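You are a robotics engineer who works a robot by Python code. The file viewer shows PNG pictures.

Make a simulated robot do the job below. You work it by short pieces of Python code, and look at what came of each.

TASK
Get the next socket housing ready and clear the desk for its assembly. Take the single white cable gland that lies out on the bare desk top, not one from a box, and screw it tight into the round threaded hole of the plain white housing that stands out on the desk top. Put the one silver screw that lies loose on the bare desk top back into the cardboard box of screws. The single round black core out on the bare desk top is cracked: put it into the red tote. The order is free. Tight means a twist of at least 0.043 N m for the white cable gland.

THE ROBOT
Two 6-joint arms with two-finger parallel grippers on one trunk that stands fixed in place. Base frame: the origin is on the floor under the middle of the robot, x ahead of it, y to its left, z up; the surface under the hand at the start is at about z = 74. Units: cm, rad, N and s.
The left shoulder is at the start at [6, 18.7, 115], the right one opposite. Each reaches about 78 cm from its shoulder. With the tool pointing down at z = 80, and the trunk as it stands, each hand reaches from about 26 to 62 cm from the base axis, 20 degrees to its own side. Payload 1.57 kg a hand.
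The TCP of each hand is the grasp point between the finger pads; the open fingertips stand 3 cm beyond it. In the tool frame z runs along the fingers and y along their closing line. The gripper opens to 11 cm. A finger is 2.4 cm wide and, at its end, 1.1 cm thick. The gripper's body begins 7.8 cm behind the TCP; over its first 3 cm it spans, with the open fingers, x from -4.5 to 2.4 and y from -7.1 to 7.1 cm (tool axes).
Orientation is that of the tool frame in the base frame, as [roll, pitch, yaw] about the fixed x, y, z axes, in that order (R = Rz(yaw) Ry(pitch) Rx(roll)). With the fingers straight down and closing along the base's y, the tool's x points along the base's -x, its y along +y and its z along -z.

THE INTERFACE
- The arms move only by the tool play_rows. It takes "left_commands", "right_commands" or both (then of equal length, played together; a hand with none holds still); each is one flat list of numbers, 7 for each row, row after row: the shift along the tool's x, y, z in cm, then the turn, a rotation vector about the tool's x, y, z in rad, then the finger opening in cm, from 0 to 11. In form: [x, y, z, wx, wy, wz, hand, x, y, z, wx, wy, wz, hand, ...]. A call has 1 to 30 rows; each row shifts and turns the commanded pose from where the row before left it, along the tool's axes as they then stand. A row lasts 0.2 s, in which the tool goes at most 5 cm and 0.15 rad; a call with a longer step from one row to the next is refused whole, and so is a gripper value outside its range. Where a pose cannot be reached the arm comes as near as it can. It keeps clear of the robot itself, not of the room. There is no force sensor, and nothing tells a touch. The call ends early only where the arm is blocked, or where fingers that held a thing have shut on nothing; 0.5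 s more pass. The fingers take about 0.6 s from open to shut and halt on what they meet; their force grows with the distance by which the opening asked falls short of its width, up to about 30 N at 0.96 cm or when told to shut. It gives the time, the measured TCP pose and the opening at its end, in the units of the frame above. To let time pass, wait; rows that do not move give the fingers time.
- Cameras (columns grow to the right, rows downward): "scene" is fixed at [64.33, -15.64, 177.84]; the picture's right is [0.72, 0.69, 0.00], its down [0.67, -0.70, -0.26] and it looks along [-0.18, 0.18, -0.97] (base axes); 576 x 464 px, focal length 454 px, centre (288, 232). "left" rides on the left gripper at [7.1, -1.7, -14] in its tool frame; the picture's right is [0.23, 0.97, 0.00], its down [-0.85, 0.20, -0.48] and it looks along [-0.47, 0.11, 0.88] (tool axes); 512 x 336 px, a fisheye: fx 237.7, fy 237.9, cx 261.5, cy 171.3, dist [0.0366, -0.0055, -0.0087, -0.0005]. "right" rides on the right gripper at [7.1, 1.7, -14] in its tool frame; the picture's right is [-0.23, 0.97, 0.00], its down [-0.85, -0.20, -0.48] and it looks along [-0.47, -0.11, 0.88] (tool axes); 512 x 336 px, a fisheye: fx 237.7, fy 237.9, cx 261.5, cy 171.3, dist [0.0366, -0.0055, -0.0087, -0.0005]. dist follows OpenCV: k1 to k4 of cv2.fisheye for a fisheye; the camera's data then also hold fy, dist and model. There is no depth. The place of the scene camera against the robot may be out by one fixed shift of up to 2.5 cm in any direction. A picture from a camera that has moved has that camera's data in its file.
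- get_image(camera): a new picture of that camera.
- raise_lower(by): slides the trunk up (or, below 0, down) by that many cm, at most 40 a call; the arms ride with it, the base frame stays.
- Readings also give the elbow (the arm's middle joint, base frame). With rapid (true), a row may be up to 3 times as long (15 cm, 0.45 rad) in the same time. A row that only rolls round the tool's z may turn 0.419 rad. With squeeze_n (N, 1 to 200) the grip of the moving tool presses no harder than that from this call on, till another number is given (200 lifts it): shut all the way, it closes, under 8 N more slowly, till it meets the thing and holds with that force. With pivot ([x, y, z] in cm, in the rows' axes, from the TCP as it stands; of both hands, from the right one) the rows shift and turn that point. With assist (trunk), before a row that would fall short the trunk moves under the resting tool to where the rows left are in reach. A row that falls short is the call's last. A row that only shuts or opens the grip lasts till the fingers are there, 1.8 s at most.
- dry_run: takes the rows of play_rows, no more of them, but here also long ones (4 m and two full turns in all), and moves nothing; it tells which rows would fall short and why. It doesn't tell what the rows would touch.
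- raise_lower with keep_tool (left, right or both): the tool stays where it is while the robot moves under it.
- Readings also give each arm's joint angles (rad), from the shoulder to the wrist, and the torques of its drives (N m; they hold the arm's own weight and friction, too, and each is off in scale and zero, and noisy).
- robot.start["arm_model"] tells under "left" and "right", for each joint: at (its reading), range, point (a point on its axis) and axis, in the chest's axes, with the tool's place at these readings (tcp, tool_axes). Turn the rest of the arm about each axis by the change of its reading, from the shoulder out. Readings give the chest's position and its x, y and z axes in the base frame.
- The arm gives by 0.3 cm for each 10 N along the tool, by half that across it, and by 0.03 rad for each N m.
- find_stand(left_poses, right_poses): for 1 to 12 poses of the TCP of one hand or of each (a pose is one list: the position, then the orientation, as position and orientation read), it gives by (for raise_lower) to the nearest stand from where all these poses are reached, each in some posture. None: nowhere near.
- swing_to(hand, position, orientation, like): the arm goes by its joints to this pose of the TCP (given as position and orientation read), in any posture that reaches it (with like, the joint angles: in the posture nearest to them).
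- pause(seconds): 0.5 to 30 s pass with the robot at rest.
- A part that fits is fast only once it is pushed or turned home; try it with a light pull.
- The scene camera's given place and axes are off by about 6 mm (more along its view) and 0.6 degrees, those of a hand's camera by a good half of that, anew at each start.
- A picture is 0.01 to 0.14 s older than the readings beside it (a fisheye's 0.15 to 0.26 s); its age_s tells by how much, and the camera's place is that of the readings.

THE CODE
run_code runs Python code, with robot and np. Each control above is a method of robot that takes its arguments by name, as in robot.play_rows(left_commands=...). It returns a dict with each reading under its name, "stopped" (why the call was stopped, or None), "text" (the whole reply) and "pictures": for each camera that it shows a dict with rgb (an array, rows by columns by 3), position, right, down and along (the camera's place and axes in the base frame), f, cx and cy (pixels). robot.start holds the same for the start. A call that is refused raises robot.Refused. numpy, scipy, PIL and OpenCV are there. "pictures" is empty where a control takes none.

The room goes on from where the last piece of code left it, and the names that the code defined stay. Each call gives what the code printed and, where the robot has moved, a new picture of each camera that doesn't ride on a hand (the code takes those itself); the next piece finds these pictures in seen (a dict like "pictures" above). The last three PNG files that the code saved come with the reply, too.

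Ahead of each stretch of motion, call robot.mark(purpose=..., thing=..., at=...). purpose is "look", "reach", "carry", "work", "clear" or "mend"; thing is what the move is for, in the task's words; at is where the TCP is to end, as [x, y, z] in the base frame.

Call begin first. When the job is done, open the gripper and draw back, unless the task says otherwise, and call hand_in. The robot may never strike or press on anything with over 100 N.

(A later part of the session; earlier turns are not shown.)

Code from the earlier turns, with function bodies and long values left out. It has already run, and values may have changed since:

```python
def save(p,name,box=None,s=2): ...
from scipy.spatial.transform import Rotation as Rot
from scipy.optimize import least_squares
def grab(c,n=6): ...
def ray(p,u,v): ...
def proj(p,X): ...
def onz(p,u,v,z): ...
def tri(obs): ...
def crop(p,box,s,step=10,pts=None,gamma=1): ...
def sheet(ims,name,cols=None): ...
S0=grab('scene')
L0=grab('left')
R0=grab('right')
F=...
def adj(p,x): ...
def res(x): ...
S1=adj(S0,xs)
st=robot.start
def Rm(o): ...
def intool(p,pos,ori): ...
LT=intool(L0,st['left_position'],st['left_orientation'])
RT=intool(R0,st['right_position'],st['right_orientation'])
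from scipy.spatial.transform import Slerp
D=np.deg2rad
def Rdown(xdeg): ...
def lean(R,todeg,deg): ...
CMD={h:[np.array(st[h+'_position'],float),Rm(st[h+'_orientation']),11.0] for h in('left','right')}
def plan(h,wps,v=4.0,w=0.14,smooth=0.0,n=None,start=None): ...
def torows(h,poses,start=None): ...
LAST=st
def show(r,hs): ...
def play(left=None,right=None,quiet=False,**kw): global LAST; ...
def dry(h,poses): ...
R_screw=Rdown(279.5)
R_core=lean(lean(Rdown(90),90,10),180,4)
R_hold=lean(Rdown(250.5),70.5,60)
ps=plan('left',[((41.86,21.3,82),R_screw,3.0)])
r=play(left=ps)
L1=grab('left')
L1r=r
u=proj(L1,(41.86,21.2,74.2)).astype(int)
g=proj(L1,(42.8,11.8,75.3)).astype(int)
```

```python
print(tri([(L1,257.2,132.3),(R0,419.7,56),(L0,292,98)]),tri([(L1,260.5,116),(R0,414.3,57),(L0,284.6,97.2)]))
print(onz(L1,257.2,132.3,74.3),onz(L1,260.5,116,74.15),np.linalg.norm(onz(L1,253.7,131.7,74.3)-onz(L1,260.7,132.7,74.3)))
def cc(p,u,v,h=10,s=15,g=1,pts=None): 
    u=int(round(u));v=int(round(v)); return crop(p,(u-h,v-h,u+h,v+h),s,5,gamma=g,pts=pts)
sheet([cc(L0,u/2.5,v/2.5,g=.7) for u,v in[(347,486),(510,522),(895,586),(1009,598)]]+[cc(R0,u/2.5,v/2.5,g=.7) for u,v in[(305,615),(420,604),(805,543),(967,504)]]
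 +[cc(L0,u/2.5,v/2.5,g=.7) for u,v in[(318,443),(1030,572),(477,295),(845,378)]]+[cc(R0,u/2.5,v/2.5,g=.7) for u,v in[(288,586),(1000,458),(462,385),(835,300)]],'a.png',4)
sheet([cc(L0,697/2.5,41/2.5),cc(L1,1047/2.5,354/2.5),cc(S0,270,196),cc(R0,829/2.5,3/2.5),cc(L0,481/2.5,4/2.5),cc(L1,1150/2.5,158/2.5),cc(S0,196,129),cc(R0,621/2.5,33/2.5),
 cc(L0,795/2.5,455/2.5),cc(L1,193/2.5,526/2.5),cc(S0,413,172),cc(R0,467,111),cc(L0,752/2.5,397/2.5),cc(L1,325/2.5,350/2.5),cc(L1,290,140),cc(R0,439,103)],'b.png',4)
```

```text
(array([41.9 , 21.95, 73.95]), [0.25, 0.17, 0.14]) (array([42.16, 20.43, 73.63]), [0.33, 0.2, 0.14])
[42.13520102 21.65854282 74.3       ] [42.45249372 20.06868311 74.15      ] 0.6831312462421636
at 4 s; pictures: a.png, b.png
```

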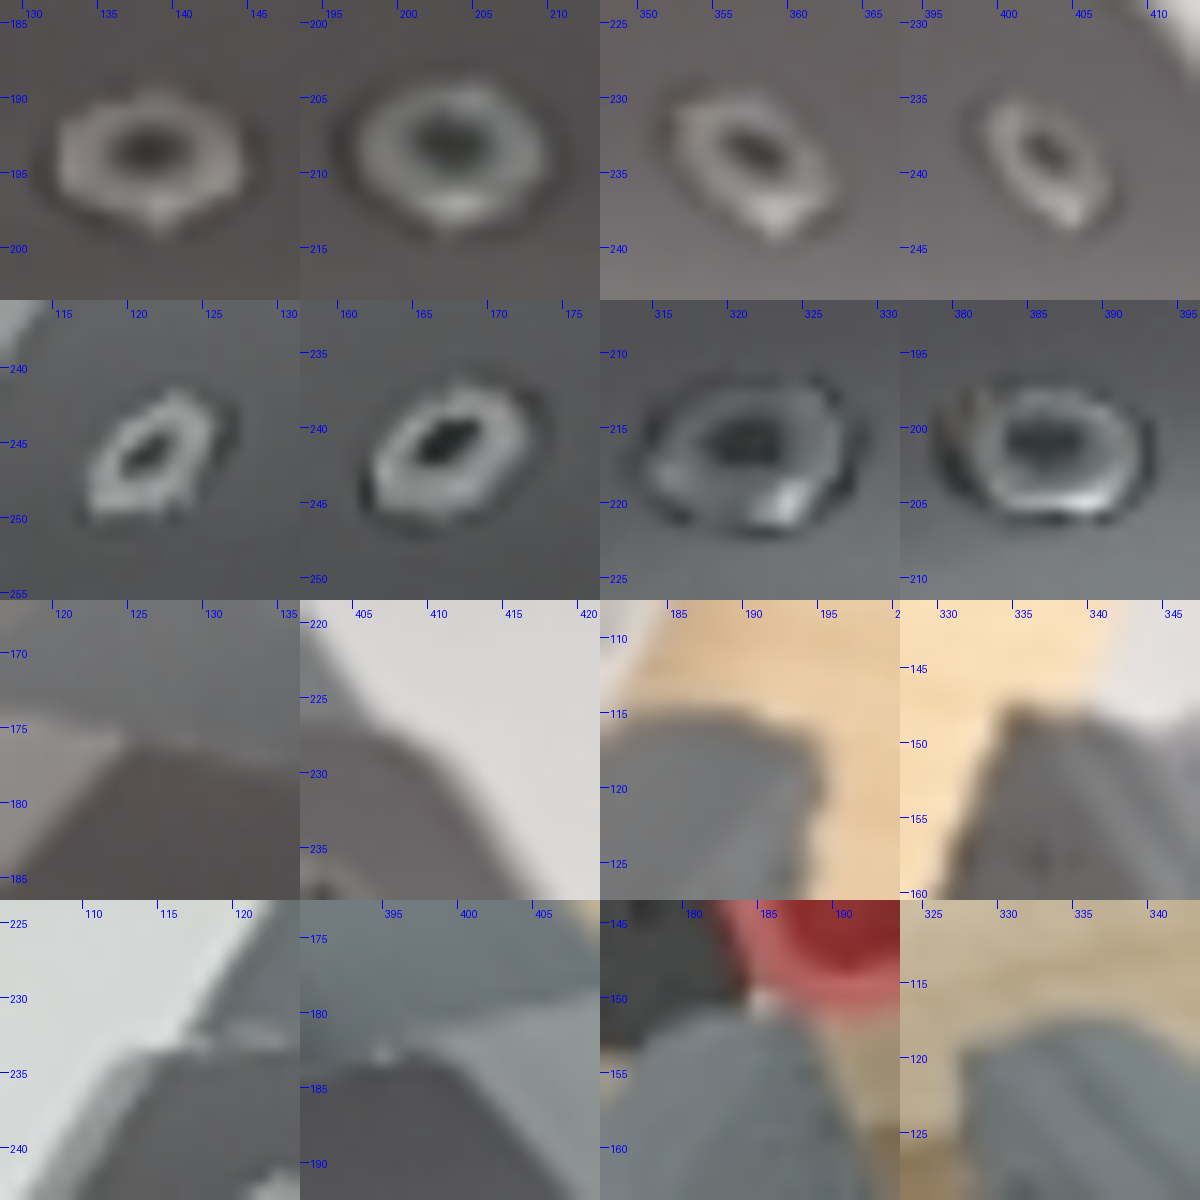

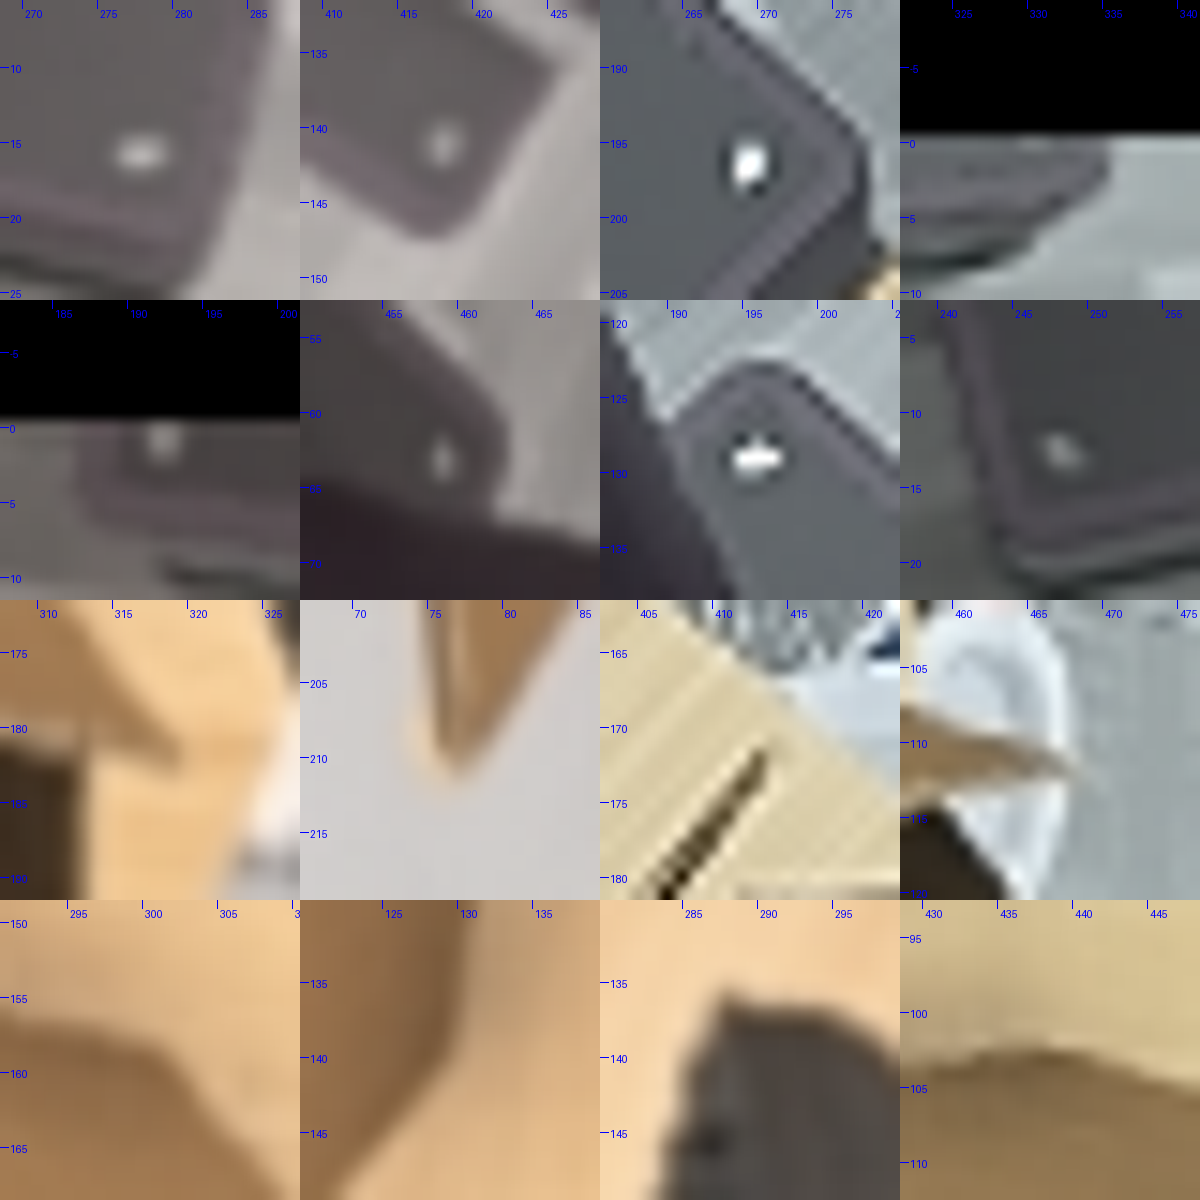

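```python
def mount(p,x):
    q=dict(p); C=np.stack([p['right'],p['down'],p['along']],1); C2=C@Rot.from_rotvec(x[3:6]).as_matrix()
    q['position']=p['position']+C@x[:3]; q['right'],q['down'],q['along']=C2.T
    return q
IM={'S0':('s',S0),'L0':('l',L0),'R0':('r',R0),'L1':('l',L1)}
OBS={}
def ob(name,im,u,v,s=.5): OBS.setdefault(name,{})[im]=(u,v,s)
for k,v in F.items():
    if k.startswith('sbox') or k=='gland': continue
    s=.35 if k in('hole','screwhead') else .6 if k=='screwtip' else 1.2
    for im,uv in zip(('S0','L0','R0'),v): ob(k,im,*uv,s)
ob('screwhead','L1',257.2,132.3,.4); ob('screwtip','L1',260.4,116.5,.8)
ob('b1','L0',277.9,15.8,.3);ob('b1','L1',418,141.2,.3);ob('b1','S0',269.5,196.4,.3);ob('b1','R0',330.3,-0.7,.8)
ob('b2','L0',192.4,.7,.5);ob('b2','R0',248.3,12.6,.3)
ob('b3','L1',459,63.1,.3);ob('b3','S0',195.9,129,.3)
ob('sb','L0',319.6,183,.8);ob('sb','L1',76.5,212,.8);ob('sb','S0',413.5,171,.8);ob('sb','R0',469,112.3,1)
ob('sbf','L0',301,158.4,.8);ob('sbf','L1',129.4,140.2,.8);ob('sbf','R0',438.5,102,1.2)
BOLT={'l':[(138.6,193.7),(203.4,208.3),(357.9,233.7),(403.2,238.7)],'r':[(121.5,245.7),(167.5,240.9),(321.3,216.2),(386.3,201.1)]}
TIPS=[('l',-5.5,195.8,117),('l',5.5,334.3,147.4),('l',-1.51,247.2,126.6),('l',1.51,287.5,135.6),('r',-5.49,187.3,150.3),('r',5.49,327.5,119.5)]
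def BA(extra=None,nex=0,x0e=None,verbose=True):
    global MT,PT,CAM,GP,XE
    ims=list(IM); names=[k for k in OBS if len(OBS[k])>1]
    X0=np.array([tri([((S1 if IM[i][0]=='s' else IM[i][1]),o[0],o[1]) for i,o in OBS[k].items()])[0] for k in names])
    g0=np.array([2.45,4.6,2.4,-8.9,1.2,2.95]); ni=len(ims)
    def un(x):
        M={'s':x[:6],'l':x[6:12],'r':x[12:18]}; g=x[18:24]; e=x[24:24+6*ni].reshape(-1,6); X=x[24+6*ni:24+6*ni+3*len(names)].reshape(-1,3)
        C={i:mount(IM[i][1],M[IM[i][0]]+e[j]*(IM[i][0]!='s')) for j,i in enumerate(ims)}
        return M,g,e,X,C,x[24+6*ni+3*len(names):]
    def res(x):
        M,g,e,X,C,xe=un(x); r=[]
        for k,Xk in zip(names,X):
            for i,(u,v,s) in OBS[k].items(): r.append((proj(C[i],Xk)-(u,v))/s)
        T={'l':mount(LT,M['l']),'r':mount(RT,M['r'])}
        for h in 'lr':
            for y,uv in zip((-g[1],-g[2],g[2],g[1]),BOLT[h]): r.append((proj(T[h],(g[0],y,g[3]))-uv)/.6)
        for h,y,u,v in TIPS: r.append((proj(T[h],(g[4],y,g[5]))-(u,v))/.7)
        r+=[M['s'][:3]/2,M['s'][3:]/.01]+[M[h][:3]/.25 for h in 'lr']+[M[h][3:]/.006 for h in 'lr']
        r+=[e[:,:3].ravel()/.04,e[:,3:].ravel()/.001,[(g[0]-2.45)/.1,(g[4]-1.2)/.08,(g[5]-2.9)/.15]]
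        if extra: r+=extra(C,dict(zip(names,X)),xe,T)
        return np.concatenate(r)
    x0=np.concatenate([np.zeros(18),g0,np.zeros(6*ni),X0.ravel(),x0e if x0e is not None else []])
    sol=least_squares(res,x0,loss='soft_l1',f_scale=1.5,x_scale='jac')
    M,g,e,X,C,xe=un(sol.x); sd=np.sqrt(np.diag(np.linalg.pinv(sol.jac.T@sol.jac)))
    MT=M;PT=dict(zip(names,X));CAM=C;GP=g;XE=xe
    if verbose:
        print('rms',np.sqrt(np.mean(sol.fun**2)),'max',abs(sol.fun).max()); 
        for h in M: print(h,M[h].round(3))
        print('grip',g.round(2))
        for j,k in enumerate(names): print(k,X[j].round(2),sd[24+6*ni+3*j:][:3].round(2),{i:(proj(C[i],X[j])-o[:2]).round(1).tolist() for i,o in OBS[k].items()})
        if extra: print('extra',xe.round(3),sd[-len(xe):].round(3))
np.set_printoptions(suppress=True,linewidth=160)
BA()
```

```text
rms 18.383540352862465 max 173.07592424260824
s [-3.67  -3.531  1.462 -0.024  0.007 -0.   ]
l [-0.239  0.207  0.114 -0.002  0.005  0.005]
r [ 0.048 -0.051  0.213 -0.001  0.     0.002]
grip [ 2.44  4.59  2.52 -8.66  1.34  2.82]
hole [46.6  -2.2  79.99] [0.09 0.09 0.27] {'S0': [-0.3, 0.2], 'L0': [0.1, -0.0], 'R0': [0.2, 0.1]}
h_a [43.19 -3.21 79.48] [0.18 0.16 0.51] {'S0': [-0.3, -0.5], 'L0': [0.2, -0.4], 'R0': [-0.1, 1.1]}
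h_c [48.54 -5.09 79.35] [0.18 0.17 0.5 ] {'S0': [-0.2, -0.0], 'L0': [0.1, 0.2], 'R0': [-0.0, -0.1]}
h_d [50.39  0.09 79.63] [0.19 0.17 0.5 ] {'S0': [-0.1, 0.1], 'L0': [0.1, -0.0], 'R0': [0.2, 0.0]}
screwhead [42.08 22.14 73.81] [0.07 0.11 0.36] {'S0': [-0.3, -0.1], 'L0': [-0.1, 0.0], 'R0': [-0.2, 0.0], 'L1': [-0.2, 0.1]}
screwtip [42.35 20.66 73.45] [0.08 0.13 0.43] {'S0': [-0.5, 0.2], 'L0': [-0.2, -0.0], 'R0': [-0.2, 0.3], 'L1': [-0.1, 0.6]}
deskcornerL [35.77 35.94 73.39] [0.21 0.58 1.03] {'S0': [-0.5, -0.9], 'L0': [-0.0, 0.9], 'R0': [-0.8, 0.1]}
deskcornerR [ 35.82 -43.76  73.3 ] [0.24 0.5  0.76] {'S0': [-0.1, -0.3], 'L0': [0.3, 0.2], 'R0': [-0.3, 0.2]}
tote_nl [ 37.11 -14.34  82.09] [0.17 0.19 0.48] {'S0': [0.4, -0.5], 'L0': [0.0, 0.5], 'R0': [-0.7, -0.3]}
tote_fl [ 51.5  -14.43  82.16] [0.2  0.19 0.48] {'S0': [0.5, 0.2], 'L0': [-0.3, -0.3], 'R0': [0.1, -0.2]}
tote_fr [ 51.47 -35.63  82.39] [0.23 0.33 0.55] {'S0': [-0.1, -0.1], 'L0': [0.1, -0.1], 'R0': [0.0, 0.2]}
tote_nr [ 37.12 -35.66  82.09] [0.2  0.35 0.57] {'S0': [0.0, -0.2], 'L0': [0.1, 0.0], 'R0': [-0.2, 0.2]}
b1 [27.07 15.32 76.2 ] [0.13 0.08 0.23] {'L0': [0.1, -0.2], 'L1': [0.0, -1.1], 'S0': [7.9, -46.1], 'R0': [62.6, -5.4]}
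b2 [ 18.6  -17.31  23.07] [0.34 0.24 1.18] {'L0': [-0.0, 0.1], 'R0': [-0.0, -0.0]}
b3 [11.97 -1.54 59.4 ] [0.33 0.19 0.42] {'L1': [0.1, 0.4], 'S0': [0.0, 51.9]}
sb [54.52 29.95 84.18] [0.14 0.2  0.24] {'L0': [-0.1, -0.3], 'L1': [-0.1, 0.3], 'S0': [0.2, 0.6], 'R0': [-0.4, -0.3]}
sbf [54.71 27.79 74.13] [0.32 0.39 0.72] {'L0': [-0.2, 0.1], 'L1': [0.1, 0.2], 'R0': [-0.5, 0.6]}
at 4 s; pictures: none, as the robot has not moved
```

```python
del OBS['b1']['L1']; ob('b3','L1',418,141.2,.3)
def ex(C,X,xe,T):
    z=xe[0]
    return [[(X['screwhead'][2]-z-.33)/.05,(X['screwtip'][2]-z-.15)/.05,(X['sbf'][2]-z)/.1,(X['deskcornerL'][2]-z)/.1,(X['deskcornerR'][2]-z)/.1,
      (X['b1'][0]-X['b2'][0])/.05,(X['b1'][1]+X['b2'][1])/.1,(X['b1'][2]-X['b2'][2])/.05,(X['b1'][1]-X['b3'][1])/.05,(X['b1'][2]-X['b3'][2])/.05]]
BA(ex,1,[74.])
```

```text
rms 0.3761311652943817 max 1.1510613867294444
s [-1.902 -1.048  1.594  0.    -0.01   0.004]
l [-0.223  0.255  0.152 -0.002  0.004  0.005]
r [ 0.023 -0.     0.248 -0.002  0.002  0.002]
grip [ 2.43  4.54  2.49 -8.72  1.28  2.81]
hole [46.68 -2.19 80.07] [0.08 0.07 0.25] {'S0': [-0.2, 0.1], 'L0': [0.1, -0.0], 'R0': [0.1, 0.1]}
h_a [43.26 -3.19 79.57] [0.17 0.16 0.49] {'S0': [-0.2, -0.5], 'L0': [0.2, -0.5], 'R0': [-0.2, 1.1]}
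h_c [48.6  -5.07 79.45] [0.17 0.16 0.48] {'S0': [-0.0, -0.1], 'L0': [0.0, 0.2], 'R0': [-0.1, -0.1]}
h_d [50.45  0.09 79.72] [0.18 0.16 0.48] {'S0': [0.1, -0.0], 'L0': [-0.0, -0.1], 'R0': [0.0, 0.0]}
screwhead [42.1  22.08 74.15] [0.06 0.09 0.28] {'S0': [0.1, 0.1], 'L0': [-0.0, -0.1], 'R0': [0.1, -0.0], 'L1': [0.0, -0.0]}
screwtip [42.36 20.56 73.97] [0.08 0.1  0.28] {'S0': [-0.0, 0.3], 'L0': [-0.2, -0.0], 'R0': [0.3, 0.3], 'L1': [0.2, 0.4]}
deskcornerL [35.78 35.77 73.82] [0.19 0.25 0.3 ] {'S0': [-0.4, -0.2], 'L0': [0.3, 0.6], 'R0': [-0.5, -0.1]}
deskcornerR [ 35.88 -43.45  73.81] [0.22 0.28 0.29] {'S0': [0.4, -0.3], 'L0': [-0.2, 0.2], 'R0': [-0.5, -0.0]}
tote_nl [ 37.21 -14.32  82.13] [0.16 0.19 0.47] {'S0': [0.4, -0.6], 'L0': [0.0, 0.5], 'R0': [-0.8, -0.2]}
tote_fl [ 51.6  -14.41  82.2 ] [0.18 0.18 0.45] {'S0': [0.5, 0.0], 'L0': [-0.3, -0.3], 'R0': [-0.1, -0.1]}
tote_fr [ 51.57 -35.51  82.47] [0.2 0.3 0.5] {'S0': [-0.4, -0.1], 'L0': [0.3, 0.0], 'R0': [0.1, 0.3]}
tote_nr [ 37.24 -35.6   82.13] [0.18 0.31 0.53] {'S0': [-0.0, -0.3], 'L0': [0.2, 0.1], 'R0': [-0.3, 0.2]}
b1 [18.94 17.11 24.08] [0.24 0.11 0.64] {'L0': [0.1, 0.1], 'S0': [0.0, -0.1], 'R0': [-0.3, -0.7]}
b2 [ 18.94 -17.12  24.08] [0.25 0.12 0.64] {'L0': [-0.2, 0.2], 'R0': [0.1, -0.0]}
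b3 [-19.31  17.12  24.08] [0.5  0.12 0.64] {'L1': [-0.0, -0.0], 'S0': [-0.1, 0.0]}
sb [54.52 29.96 84.22] [0.13 0.19 0.23] {'L0': [0.2, -0.6], 'L1': [-0.4, -0.1], 'S0': [0.2, -0.5], 'R0': [-0.7, -0.6]}
sbf [54.86 28.01 73.83] [0.15 0.17 0.29] {'L0': [0.5, -0.1], 'L1': [0.0, -0.1], 'R0': [-1.0, 0.5]}
extra [73.82] [0.279]
at 4 s; pictures: none, as the robot has not moved
```

```python
robot.mark(purpose='reach',thing='loose silver screw',at=[42.18,21.6,77.1])
r=play(left=plan('left',[((42.19,21.55,77.08),R_screw,2.2)],v=1.7))
L2=grab('left'); L2r=r; R2=grab('right'); S2=grab('scene')
crop(L2,(215,100,315,180),12,5).save('a.png')
sheet([crop(R2,(395,30,455,90),12,5),crop(S2,(310,145,370,205),12,5)],'b.png')
```

```text
left pos [41.95, 21.52, 76.99] cmd [42.19 21.55 77.08] rot err [-0.002 -0.001  0.001] gap 2.31 
  q [0.08, 1.093, 0.0, 1.82, 0.009, 0.227, 1.648] tau [0.04, -10.25, -0.24, -1.85, -0.01, 0.01, -0.05]
t 5.1 stopped None chest [0.04, -0.01, 114.99]
at 5 s; pictures: scene, a.png, b.png
```

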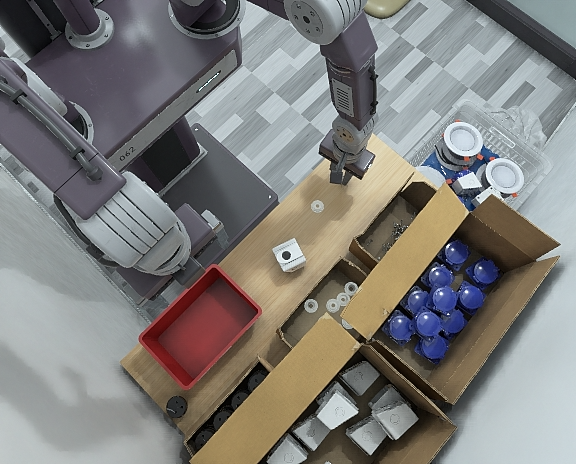

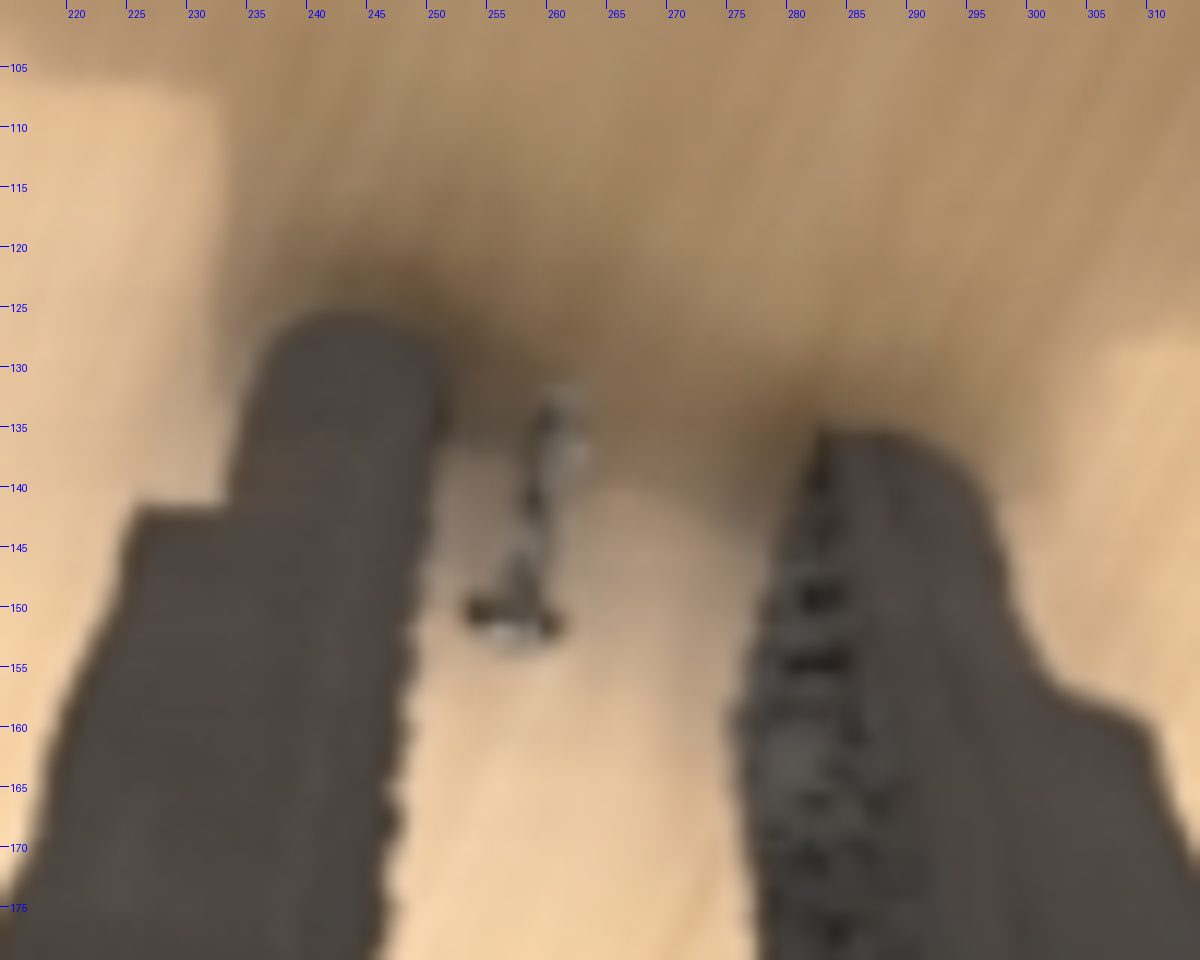

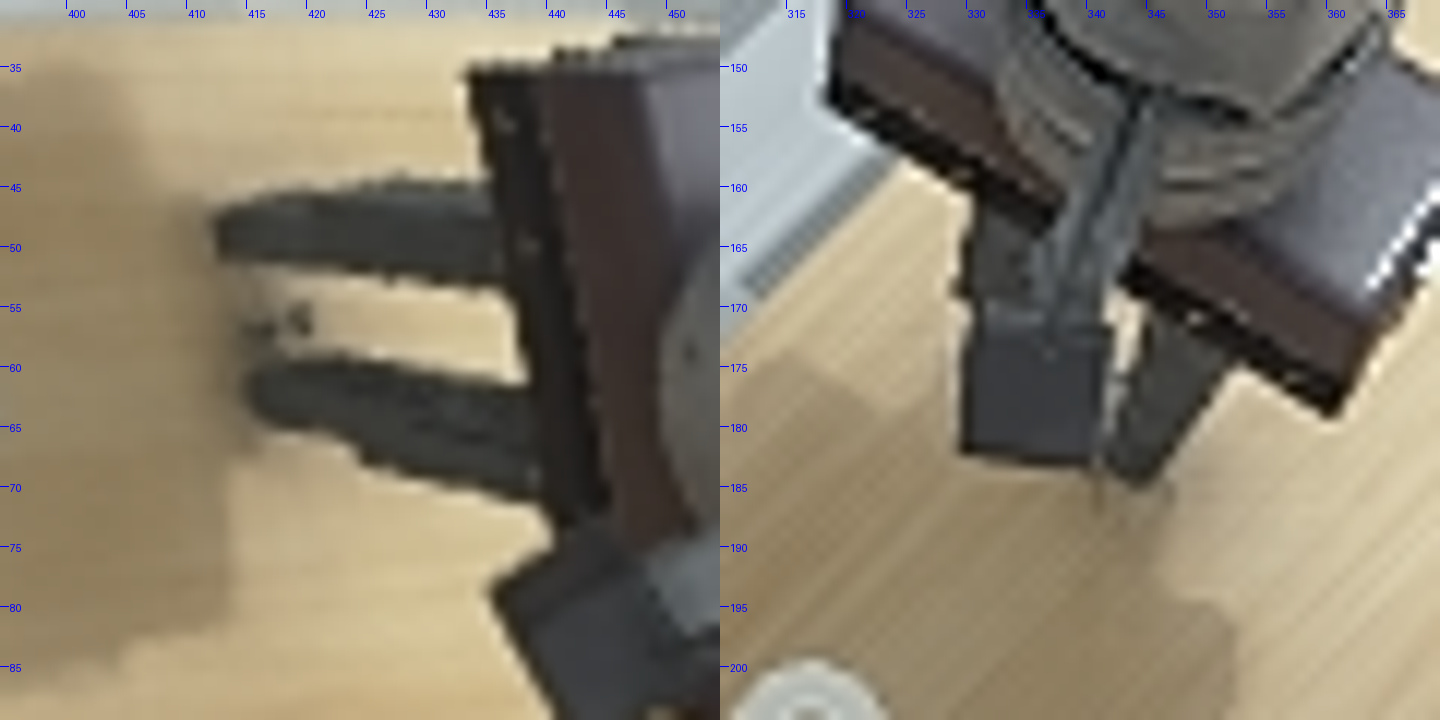

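```python
IM['L2']=('l',L2); IM['R2']=('r',R2)
ob('screwhead','L2',257.3,151,.4); ob('screwtip','L2',261.2,131.8,.8); ob('screwhead','R2',419.6,56.1,.4)
def T2B(r,h,p): return np.array(r[h+'_position'])+Rm(r[h+'_orientation'])@np.array(p)
def ex2(C,X,xe,T):
    r=ex(C,X,xe,T)
    r.append((proj(C['R2'],T2B(L2r,'left',(1.2,1.15,2.9)))-(412.6,51))/.6)
    r.append((proj(C['R2'],T2B(L2r,'left',(1.2,-1.15,2.9)))-(414.8,60.3))/.6)
    return r
BA(ex2,1,[74.])
print(tri([(CAM['L1'],257.2,132.3),(CAM['L2'],257.3,151)]))
for h,T,uvs in (('l',LT,[(125,175.7),(409.5,229)]),('r',RT,[(116,233.3),(398.5,182.3)])):
    print([onz(mount(T,MT[h]),*uv,-7.8).round(2) for uv in uvs])
save(L2,'a.png',None,2.5)
```

```text
rms 0.4289420981552802 max 1.9534603023806187
s [-1.983 -1.123  1.628  0.    -0.009  0.003]
l [-0.225  0.217  0.117 -0.004  0.004  0.004]
r [ 0.014 -0.044  0.212 -0.004  0.003  0.003]
grip [ 2.46  4.55  2.5  -8.71  1.3   2.81]
hole [46.69 -2.16 80.17] [0.07 0.07 0.21] {'S0': [-0.2, 0.1], 'L0': [0.1, -0.1], 'R0': [0.1, 0.1]}
h_a [43.27 -3.16 79.67] [0.17 0.16 0.47] {'S0': [-0.1, -0.5], 'L0': [0.2, -0.5], 'R0': [-0.2, 1.1]}
h_c [48.61 -5.04 79.55] [0.17 0.16 0.46] {'S0': [-0.0, -0.1], 'L0': [0.0, 0.2], 'R0': [-0.1, -0.1]}
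h_d [50.46  0.12 79.83] [0.18 0.16 0.46] {'S0': [0.1, 0.0], 'L0': [-0.0, -0.1], 'R0': [0.0, 0.0]}
screwhead [42.1  22.06 74.34] [0.05 0.08 0.22] {'S0': [0.1, 0.1], 'L0': [0.0, -0.1], 'R0': [0.2, -0.1], 'L1': [0.0, 0.2], 'L2': [-0.0, -0.4], 'R2': [0.1, -0.2]}
screwtip [42.38 20.55 74.15] [0.06 0.08 0.22] {'S0': [-0.0, 0.3], 'L0': [-0.2, 0.1], 'R0': [0.4, 0.3], 'L1': [0.1, 0.6], 'L2': [0.2, -0.3]}
deskcornerL [35.8 35.7 74. ] [0.19 0.24 0.24] {'S0': [-0.5, -0.1], 'L0': [0.3, 0.7], 'R0': [-0.5, -0.1]}
deskcornerR [ 35.94 -43.32  74.  ] [0.21 0.27 0.24] {'S0': [0.4, -0.4], 'L0': [-0.3, 0.1], 'R0': [-0.5, 0.0]}
tote_nl [ 37.23 -14.28  82.22] [0.16 0.18 0.45] {'S0': [0.5, -0.6], 'L0': [0.0, 0.4], 'R0': [-0.7, -0.2]}
tote_fl [ 51.6  -14.37  82.3 ] [0.18 0.18 0.44] {'S0': [0.5, 0.1], 'L0': [-0.3, -0.3], 'R0': [-0.0, -0.1]}
tote_fr [ 51.58 -35.44  82.57] [0.2  0.29 0.49] {'S0': [-0.4, -0.1], 'L0': [0.3, -0.1], 'R0': [0.2, 0.4]}
tote_nr [ 37.27 -35.52  82.22] [0.18 0.3  0.51] {'S0': [0.0, -0.2], 'L0': [0.2, 0.0], 'R0': [-0.3, 0.3]}
b1 [19.11 17.08 24.47] [0.23 0.11 0.6 ] {'L0': [0.1, 0.1], 'S0': [0.0, -0.0], 'R0': [-0.3, -0.7]}
b2 [ 19.11 -17.06  24.46] [0.23 0.12 0.6 ] {'L0': [-0.3, 0.1], 'R0': [0.0, -0.1]}
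b3 [-19.03  17.09  24.47] [0.48 0.11 0.6 ] {'L1': [0.0, -0.1], 'S0': [-0.1, 0.0]}
sb [54.51 29.97 84.26] [0.13 0.19 0.22] {'L0': [0.2, -0.6], 'L1': [-0.5, -0.1], 'S0': [0.2, -0.4], 'R0': [-0.8, -0.7]}
sbf [54.8  27.95 74.01] [0.14 0.16 0.24] {'L0': [0.4, -0.2], 'L1': [-0.1, -0.0], 'R0': [-1.0, 0.3]}
extra [74.004] [0.219]
(array([42.18, 21.85, 74.91]), [0.0, 0.0])
[array([ 2.33, -5.5 , -7.8 ]), array([ 2.27,  5.61, -7.8 ])]
[array([ 2.36, -5.46, -7.8 ]), array([ 2.33,  5.48, -7.8 ])]
at 5 s; pictures: a.png
```

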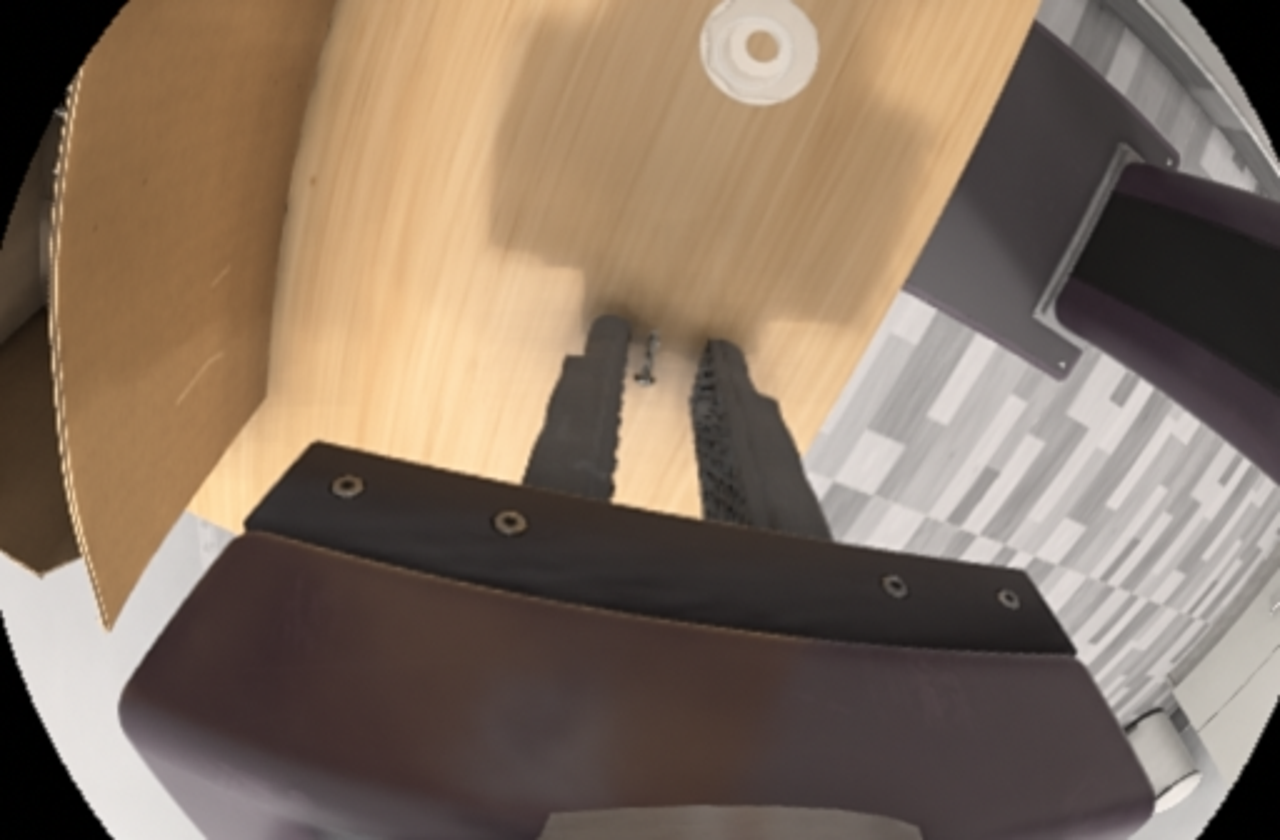

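```python
def grip(h,g,**kw):
    return play(**{h:[[CMD[h][0],CMD[h][1],g]]},**kw)
r=grip('left',0,squeeze_n=15)
L3=grab('left')
sheet([crop(L3,(235,110,295,170),11,5),crop(L2,(274,0,334,60),11,5)],'a.png')
S1=CAM['S0']
print('flap',tri([(S1,444.5,181.5),(CAM['R0'],478,143)]),tri([(S1,339.5,315),(CAM['R0'],347.3,186)]))
print('flap edge',[onz(S1,*uv,88.7).round(1) for uv in[(422,210),(396,241),(377,263)]])
for z in(82,83,84): print(z,[onz(CAM['L1'],*uv,z).round(1) for uv in[(97,0),(80,80),(73,150)]],[onz(S1,*uv,z).round(1) for uv in[(353.5,237),(363,232),(380,212),(398,192)]])
```

```text
left pos [41.93, 21.54, 77.21] cmd [42.19 21.55 77.08] rot err [ 0.003  0.001 -0.001] gap 0.56 
  q [0.075, 1.093, 0.0, 1.82, -0.003, 0.229, 1.665] tau [0.09, -10.17, -0.24, -1.76, -0.03, 0.13, -0.01]
t 6.8 stopped None chest [0.03, -0.02, 114.99]
flap (array([60.94, 30.34, 88.62]), [0.05, 0.05]) (array([63.56, -4.82, 89.01]), [0.03, 0.03])
flap edge [array([61.5, 22.3, 88.7]), array([61.9, 13.8, 88.7]), array([62.1,  7.8, 88.7])]
82 [array([56.1, 14.6, 82. ]), array([56. , 20.1, 82. ]), array([56.3, 25.9, 82. ])] [array([54.8, 10.4, 82. ]), array([55.5, 12.7, 82. ]), array([55.2, 18.6, 82. ]), array([55.1, 24.8, 82. ])]
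83 [array([55.3, 14.6, 83. ]), array([55.2, 19.8, 83. ]), array([55.5, 25.2, 83. ])] [array([54.9, 10.2, 83. ]), array([55.6, 12.4, 83. ]), array([55.3, 18.2, 83. ]), array([55.1, 24.4, 83. ])]
84 [array([54.5, 14.6, 84. ]), array([54.4, 19.4, 84. ]), array([54.7, 24.4, 84. ])] [array([54.9,  9.9, 84. ]), array([55.7, 12.1, 84. ]), array([55.4, 17.9, 84. ]), array([55.2, 24. , 84. ])]
at 7 s; pictures: scene, a.png
```

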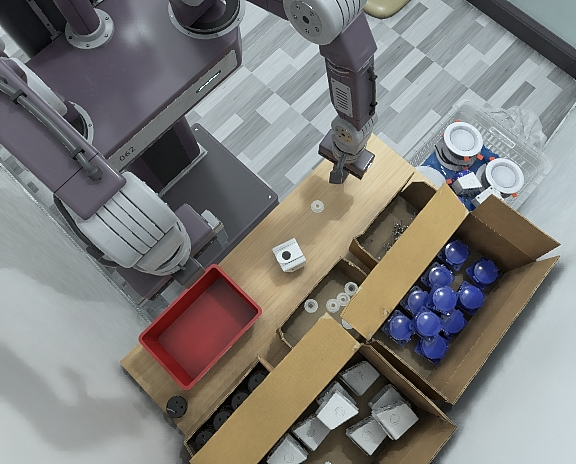

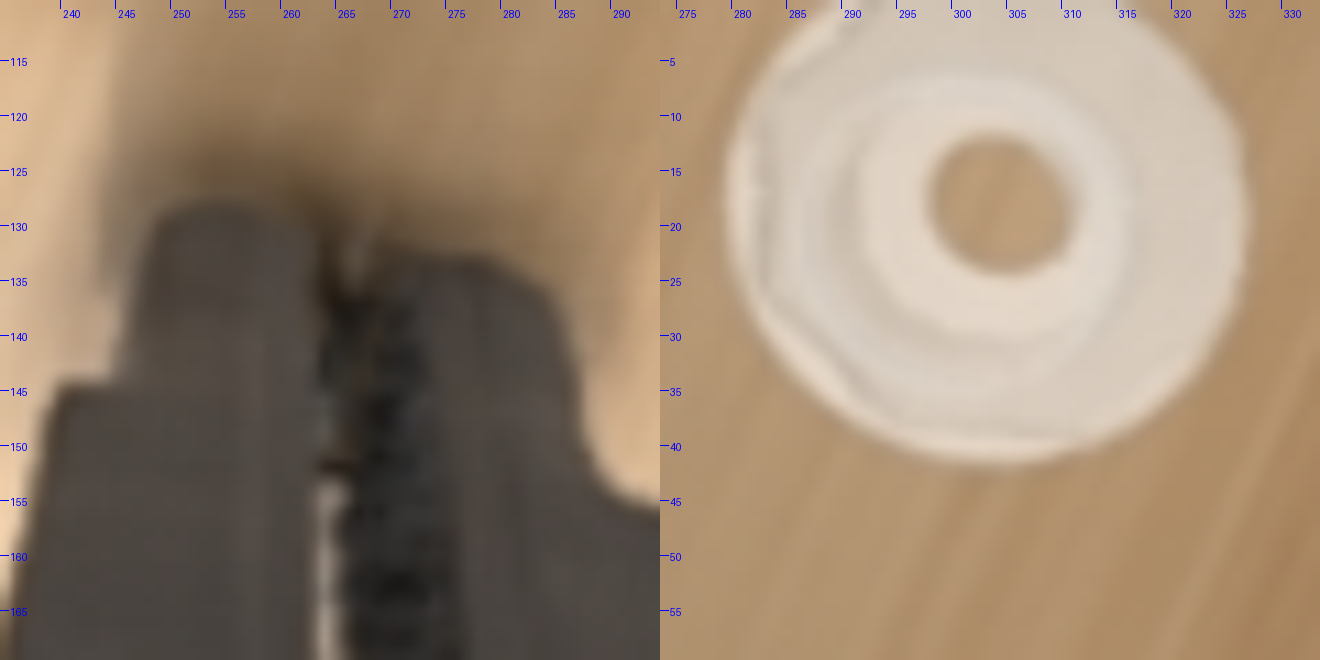

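```python
print(L2['position'],L3['position'],L2['along'],L3['along'])
def boxpts(lo,hi,d=.5):
    ax=[np.linspace(l,h,max(2,int((h-l)/d)+1)) for l,h in zip(lo,hi)]
    G=np.stack(np.meshgrid(*ax,indexing='ij'),-1).reshape(-1,3)
    return G[(np.isclose(G,lo)|np.isclose(G,hi)).any(1)]
def cyl(r,z0,z1): return np.array([[r*np.cos(a),r*np.sin(a),z] for a in np.linspace(0,6.28,36) for z in np.arange(z0,z1,.8)])
_rs=np.random.RandomState(0).randn(250,3); _rs/=np.linalg.norm(_rs,axis=1)[:,None]
def gpts(h,g):
    f=np.vstack([boxpts((-1.2,g/2,-1),(1.2,g/2+1.1,3)),boxpts((-1.3,g/2,-9),(1.3,g/2+1.6,-1))])
    return np.vstack([f,f*(1,-1,1),boxpts((-2.5,-5.7,-12.5),(2.5,5.7,-7.8)),boxpts((-4.5,-1.8,-12.5),(-2.4,1.8,-7.8)),cyl(3.8,-20,-12.5),cyl(5,-29,-20),np.array([7.8,-1.9 if h=='left' else 1.9,-15.3])+2.3*_rs])
OB={'wall':((-50,-60,0),(150,-44.8,200)),'corebox':((57.2,-44,74),(68,-21,80)),'corebox2':((57.9,-44,80),(68,-20.5,87.3)),
'flapR':((61,-42,88),(70,-5.5,89.4)),'flapL':((61.5,-5,88),(70,22,89.2)),'flapL2':((60.9,22,88),(70,31,89.2)),
'sboxN':((54.6,10,74),(55.6,25,83.3)),'sboxN2':((54.4,25,74),(55.4,30,84.3)),'sboxR':((54.6,9.5,74),(67,10.6,83.5)),
'gbox':((55,-16,74),(67,7,83)),
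'toteR':((36.8,-36,74),(52,-35,82.7)),'toteL':((36.8,-14.9,74),(52,-13.8,82.7)),'toteN':((36.8,-36,74),(37.9,-13.8,82.7)),'toteF':((51,-36,74),(52,-13.8,82.7))}
def clear(h,poses,lim=3):
    out={}
    for i,(p,R,g) in enumerate(poses):
        X=gpts(h,g)@R.T+p
        for k,(lo,hi) in OB.items():
            d=np.linalg.norm(np.maximum(0,np.maximum(np.array(lo)-X,X-np.array(hi))),axis=1).min()
            if d<out.get(k,(lim,))[0]: out[k]=(round(float(d),2),i)
    return out
R_box=lean(Rdown(180),180,22)
pA=plan('left',[((42.6,21.3,82),Rdown(268),0),((46,20,88),lean(Rdown(230),180,8),0),((52,18,90),lean(Rdown(195),180,18),0),((55.75,17.5,88.8),R_box,0)],smooth=1.5)
pB=plan('left',[((59.7,17.5,79),R_box,1.6)],start=pA[-1])
print(len(pA),clear('left',pA),clear('left',pB))
for z in(82,83,84,85): print(z,onz(CAM['R0'],397.5,150,z).round(1),onz(S1,370,256,z).round(1))
robot.mark(purpose='carry',thing='loose silver screw',at=[59.7,17.5,79])
r=play(left=pA)
L4=grab('left'); L4r=r; R4=grab('right'); S4=grab('scene')
save(L4,'a.png',None,2.5); sheet([crop(L4,(235,110,295,170),11,5),crop(R4,(380,70,500,190),5.5)],'b.png')
```

```text
[44.6  14.88 91.24] [44.6  14.78 91.16] [-0.184   0.4405 -0.8787] [-0.1829  0.4438 -0.8773]
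14 {'sboxN': (2.27, 13)} {'sboxN': (0.89, 3), 'flapL': (0.56, 3), 'flapL2': (1.99, 3), 'sboxN2': (2.06, 3), 'sboxR': (2.16, 3)}
82 [61.9 10.2 82. ] [60.1  9.7 82. ]
83 [61.3  9.6 83. ] [60.1  9.5 83. ]
84 [60.8  9.  84. ] [60.1  9.2 84. ]
85 [60.2  8.4 85. ] [60.1  8.9 85. ]
left pos [55.4, 17.47, 88.92] cmd [55.75 17.5  88.8 ] rot err [-0.001 -0.002 -0.001] gap 0.56 
  q [-0.03, 0.866, 0.0, 1.714, -0.066, 0.175, 0.093] tau [-0.57, -11.52, -0.25, -3.41, 0.03, -0.44, -0.07]
t 10.0 stopped None chest [0.07, -0.03, 115.09]
at 10 s; pictures: scene, a.png, b.png
```

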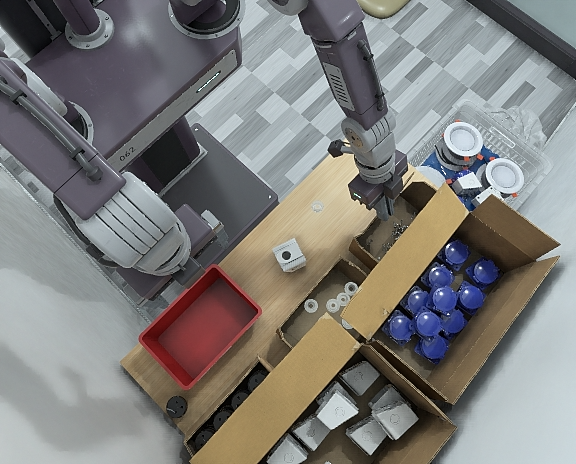

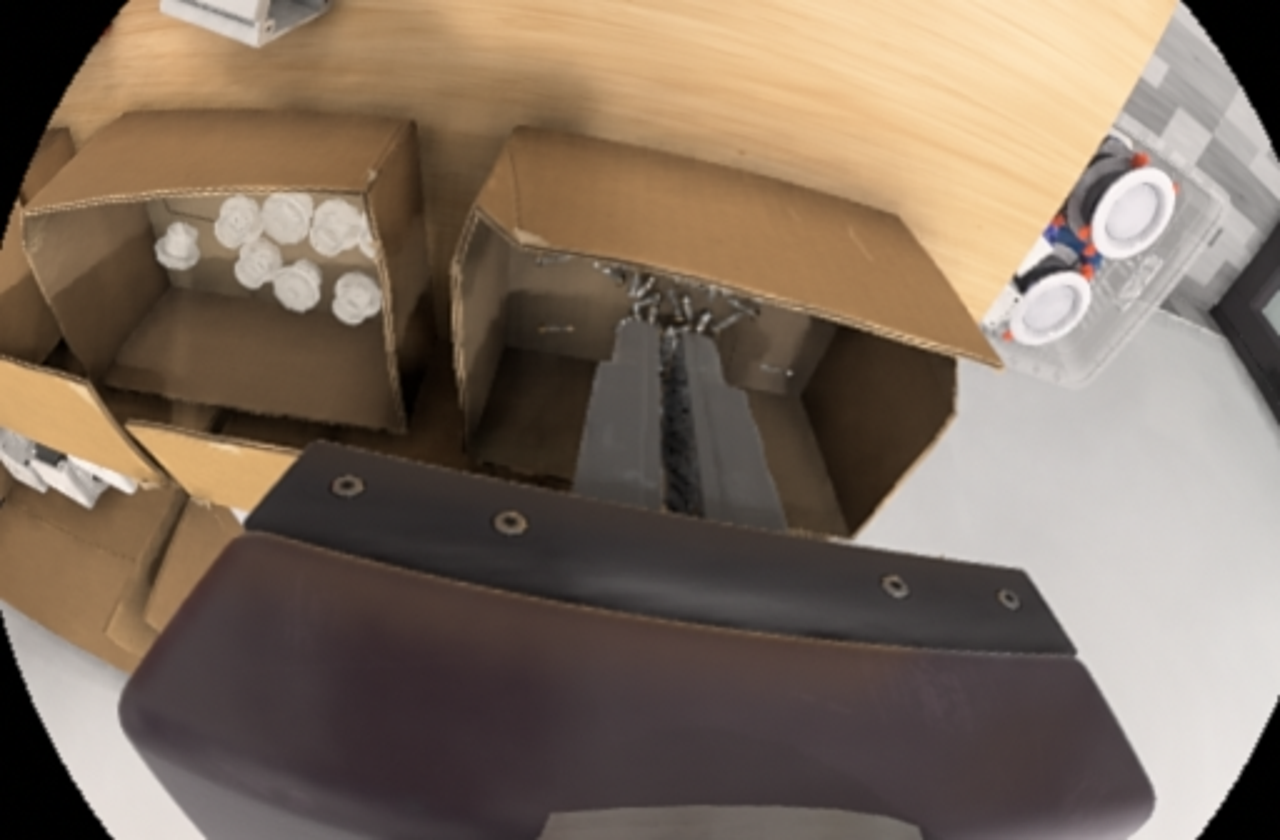

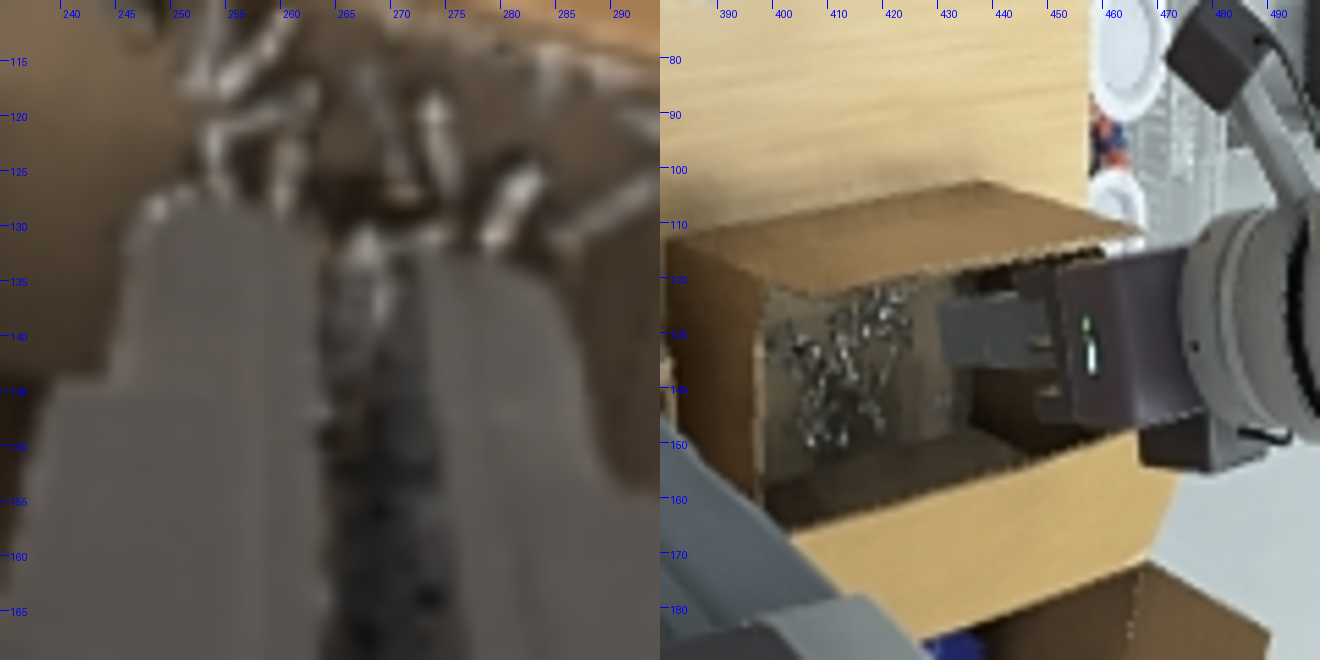

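```python
C4=mount(L4,MT['l'])
print('sb',proj(C4,PT['sb']),(1003/2.5-.5,368/2.5-.5),'sbf',proj(C4,PT['sbf']),(897/2.5-.5,213/2.5-.5))
for z in(82.5,83,83.5): print(z,[onz(C4,u/2.5-.5,v/2.5-.5,z).round(1) for u,v in[(520,247),(620,264),(690,280),(800,309)]])
for z in(88.3,88.8,89.3): print(z,[onz(C4,u/2.5-.5,v/2.5-.5,z).round(1) for u,v in[(127,422),(300,452)]])
print('gbox',[onz(C4,u/2.5-.5,v/2.5-.5,74).round(1) for u,v in[(414,121),(128,114),(515,127)]], tri([(C4,364/2.5,192/2.5),(CAM['R0'],378,128),(S1,340,257)]))
print('tcp from cam',L4['position']-Rm(L4r['left_orientation'])@np.array([7.1,-1.7,-14]),L2['position']-Rm(L2r['left_orientation'])@np.array([7.1,-1.7,-14]),L1['position']-Rm(L1r['left_orientation'])@np.array([7.1,-1.7,-14]))
for p,r in((L0,st),(L1,L1r),(L2,L2r),(L4,L4r)):
    q=intool(p,r['left_position'],r['left_orientation']); print(q['position'].round(2),q['along'].round(4))
r=robot.get_image(camera='left'); print(r['text'])
```

```text
sb [400.72340035 146.27672067] (400.7, 146.7) sbf [357.85828918  84.61512093] (358.3, 84.7)
82.5 [array([55.8, 12.2, 82.5]), array([55.7, 15.8, 82.5]), array([55.7, 18.2, 82.5]), array([55.8, 22.4, 82.5])]
83 [array([55.5, 12.3, 83. ]), array([55.4, 15.8, 83. ]), array([55.4, 18.2, 83. ]), array([55.5, 22.2, 83. ])]
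83.5 [array([55.1, 12.5, 83.5]), array([55. , 15.8, 83.5]), array([55. , 18.1, 83.5]), array([55.1, 22. , 83.5])]
88.3 [array([63.8, -5.2, 88.3]), array([62.5,  5. , 88.3])]
88.8 [array([62.9, -4.2, 88.8]), array([61.7,  5.5, 88.8])]
89.3 [array([62. , -3.3, 89.3]), array([60.8,  6. , 89.3])]
gbox [array([55.7,  4.8, 74. ]), array([ 55.9, -14.6,  74. ]), array([55.3,  9.7, 74. ])] (array([55.74,  5.53, 81.01]), [0.17, 0.29, 0.22])
tcp from cam [55.30977847 17.63468003 88.97220396] [41.75765638 21.57297357 77.22482296] [41.78637588 21.22705769 82.09854655]
[  7.2   -1.67 -14.12] [-0.4645  0.1079  0.879 ]
[  7.26  -1.62 -14.06] [-0.4655  0.1084  0.8785]
[  7.02  -1.52 -14.24] [-0.4667  0.1088  0.8777]
[  7.16  -1.54 -14.08] [-0.4669  0.109   0.8776]
taken
at 10 s; pictures: none, as the robot has not moved
```

```python
CMD['left'][0]=CMD['left'][0]+np.array([-.3,.03,.1])
R_box=lean(Rdown(180),180,25)
pB=plan('left',[((59.6,17.3,79.2),R_box,0)],v=3)
pB.append([pB[-1][0],R_box,1.8])
print(clear('left',pB))
robot.mark(purpose='carry',thing='loose silver screw',at=[59.6,17.3,79.2])
r=play(left=pB)
L5=grab('left'); S5=grab('scene'); R5=grab('right')
sheet([crop(L5,(215,90,315,190),7,10),crop(R5,(380,90,480,190),7)],'a.png')
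```

```text
{'sboxN': (0.6, 5), 'flapL': (1.12, 5), 'flapL2': (2.43, 5), 'sboxN2': (2.23, 5), 'sboxR': (2.06, 4)}
left pos [59.77, 17.27, 79.2] cmd [59.6 17.3 79.2] rot err [-0.002 -0.002  0.   ] gap 1.77 
  q [-0.033, 1.229, 0.0, 1.395, -0.166, 0.08, 0.195] tau [-0.49, -12.07, -0.28, -3.55, -0.11, -0.36, 0.02]
t 11.7 stopped None chest [0.07, -0.03, 115.09]
at 12 s; pictures: scene, a.png
```

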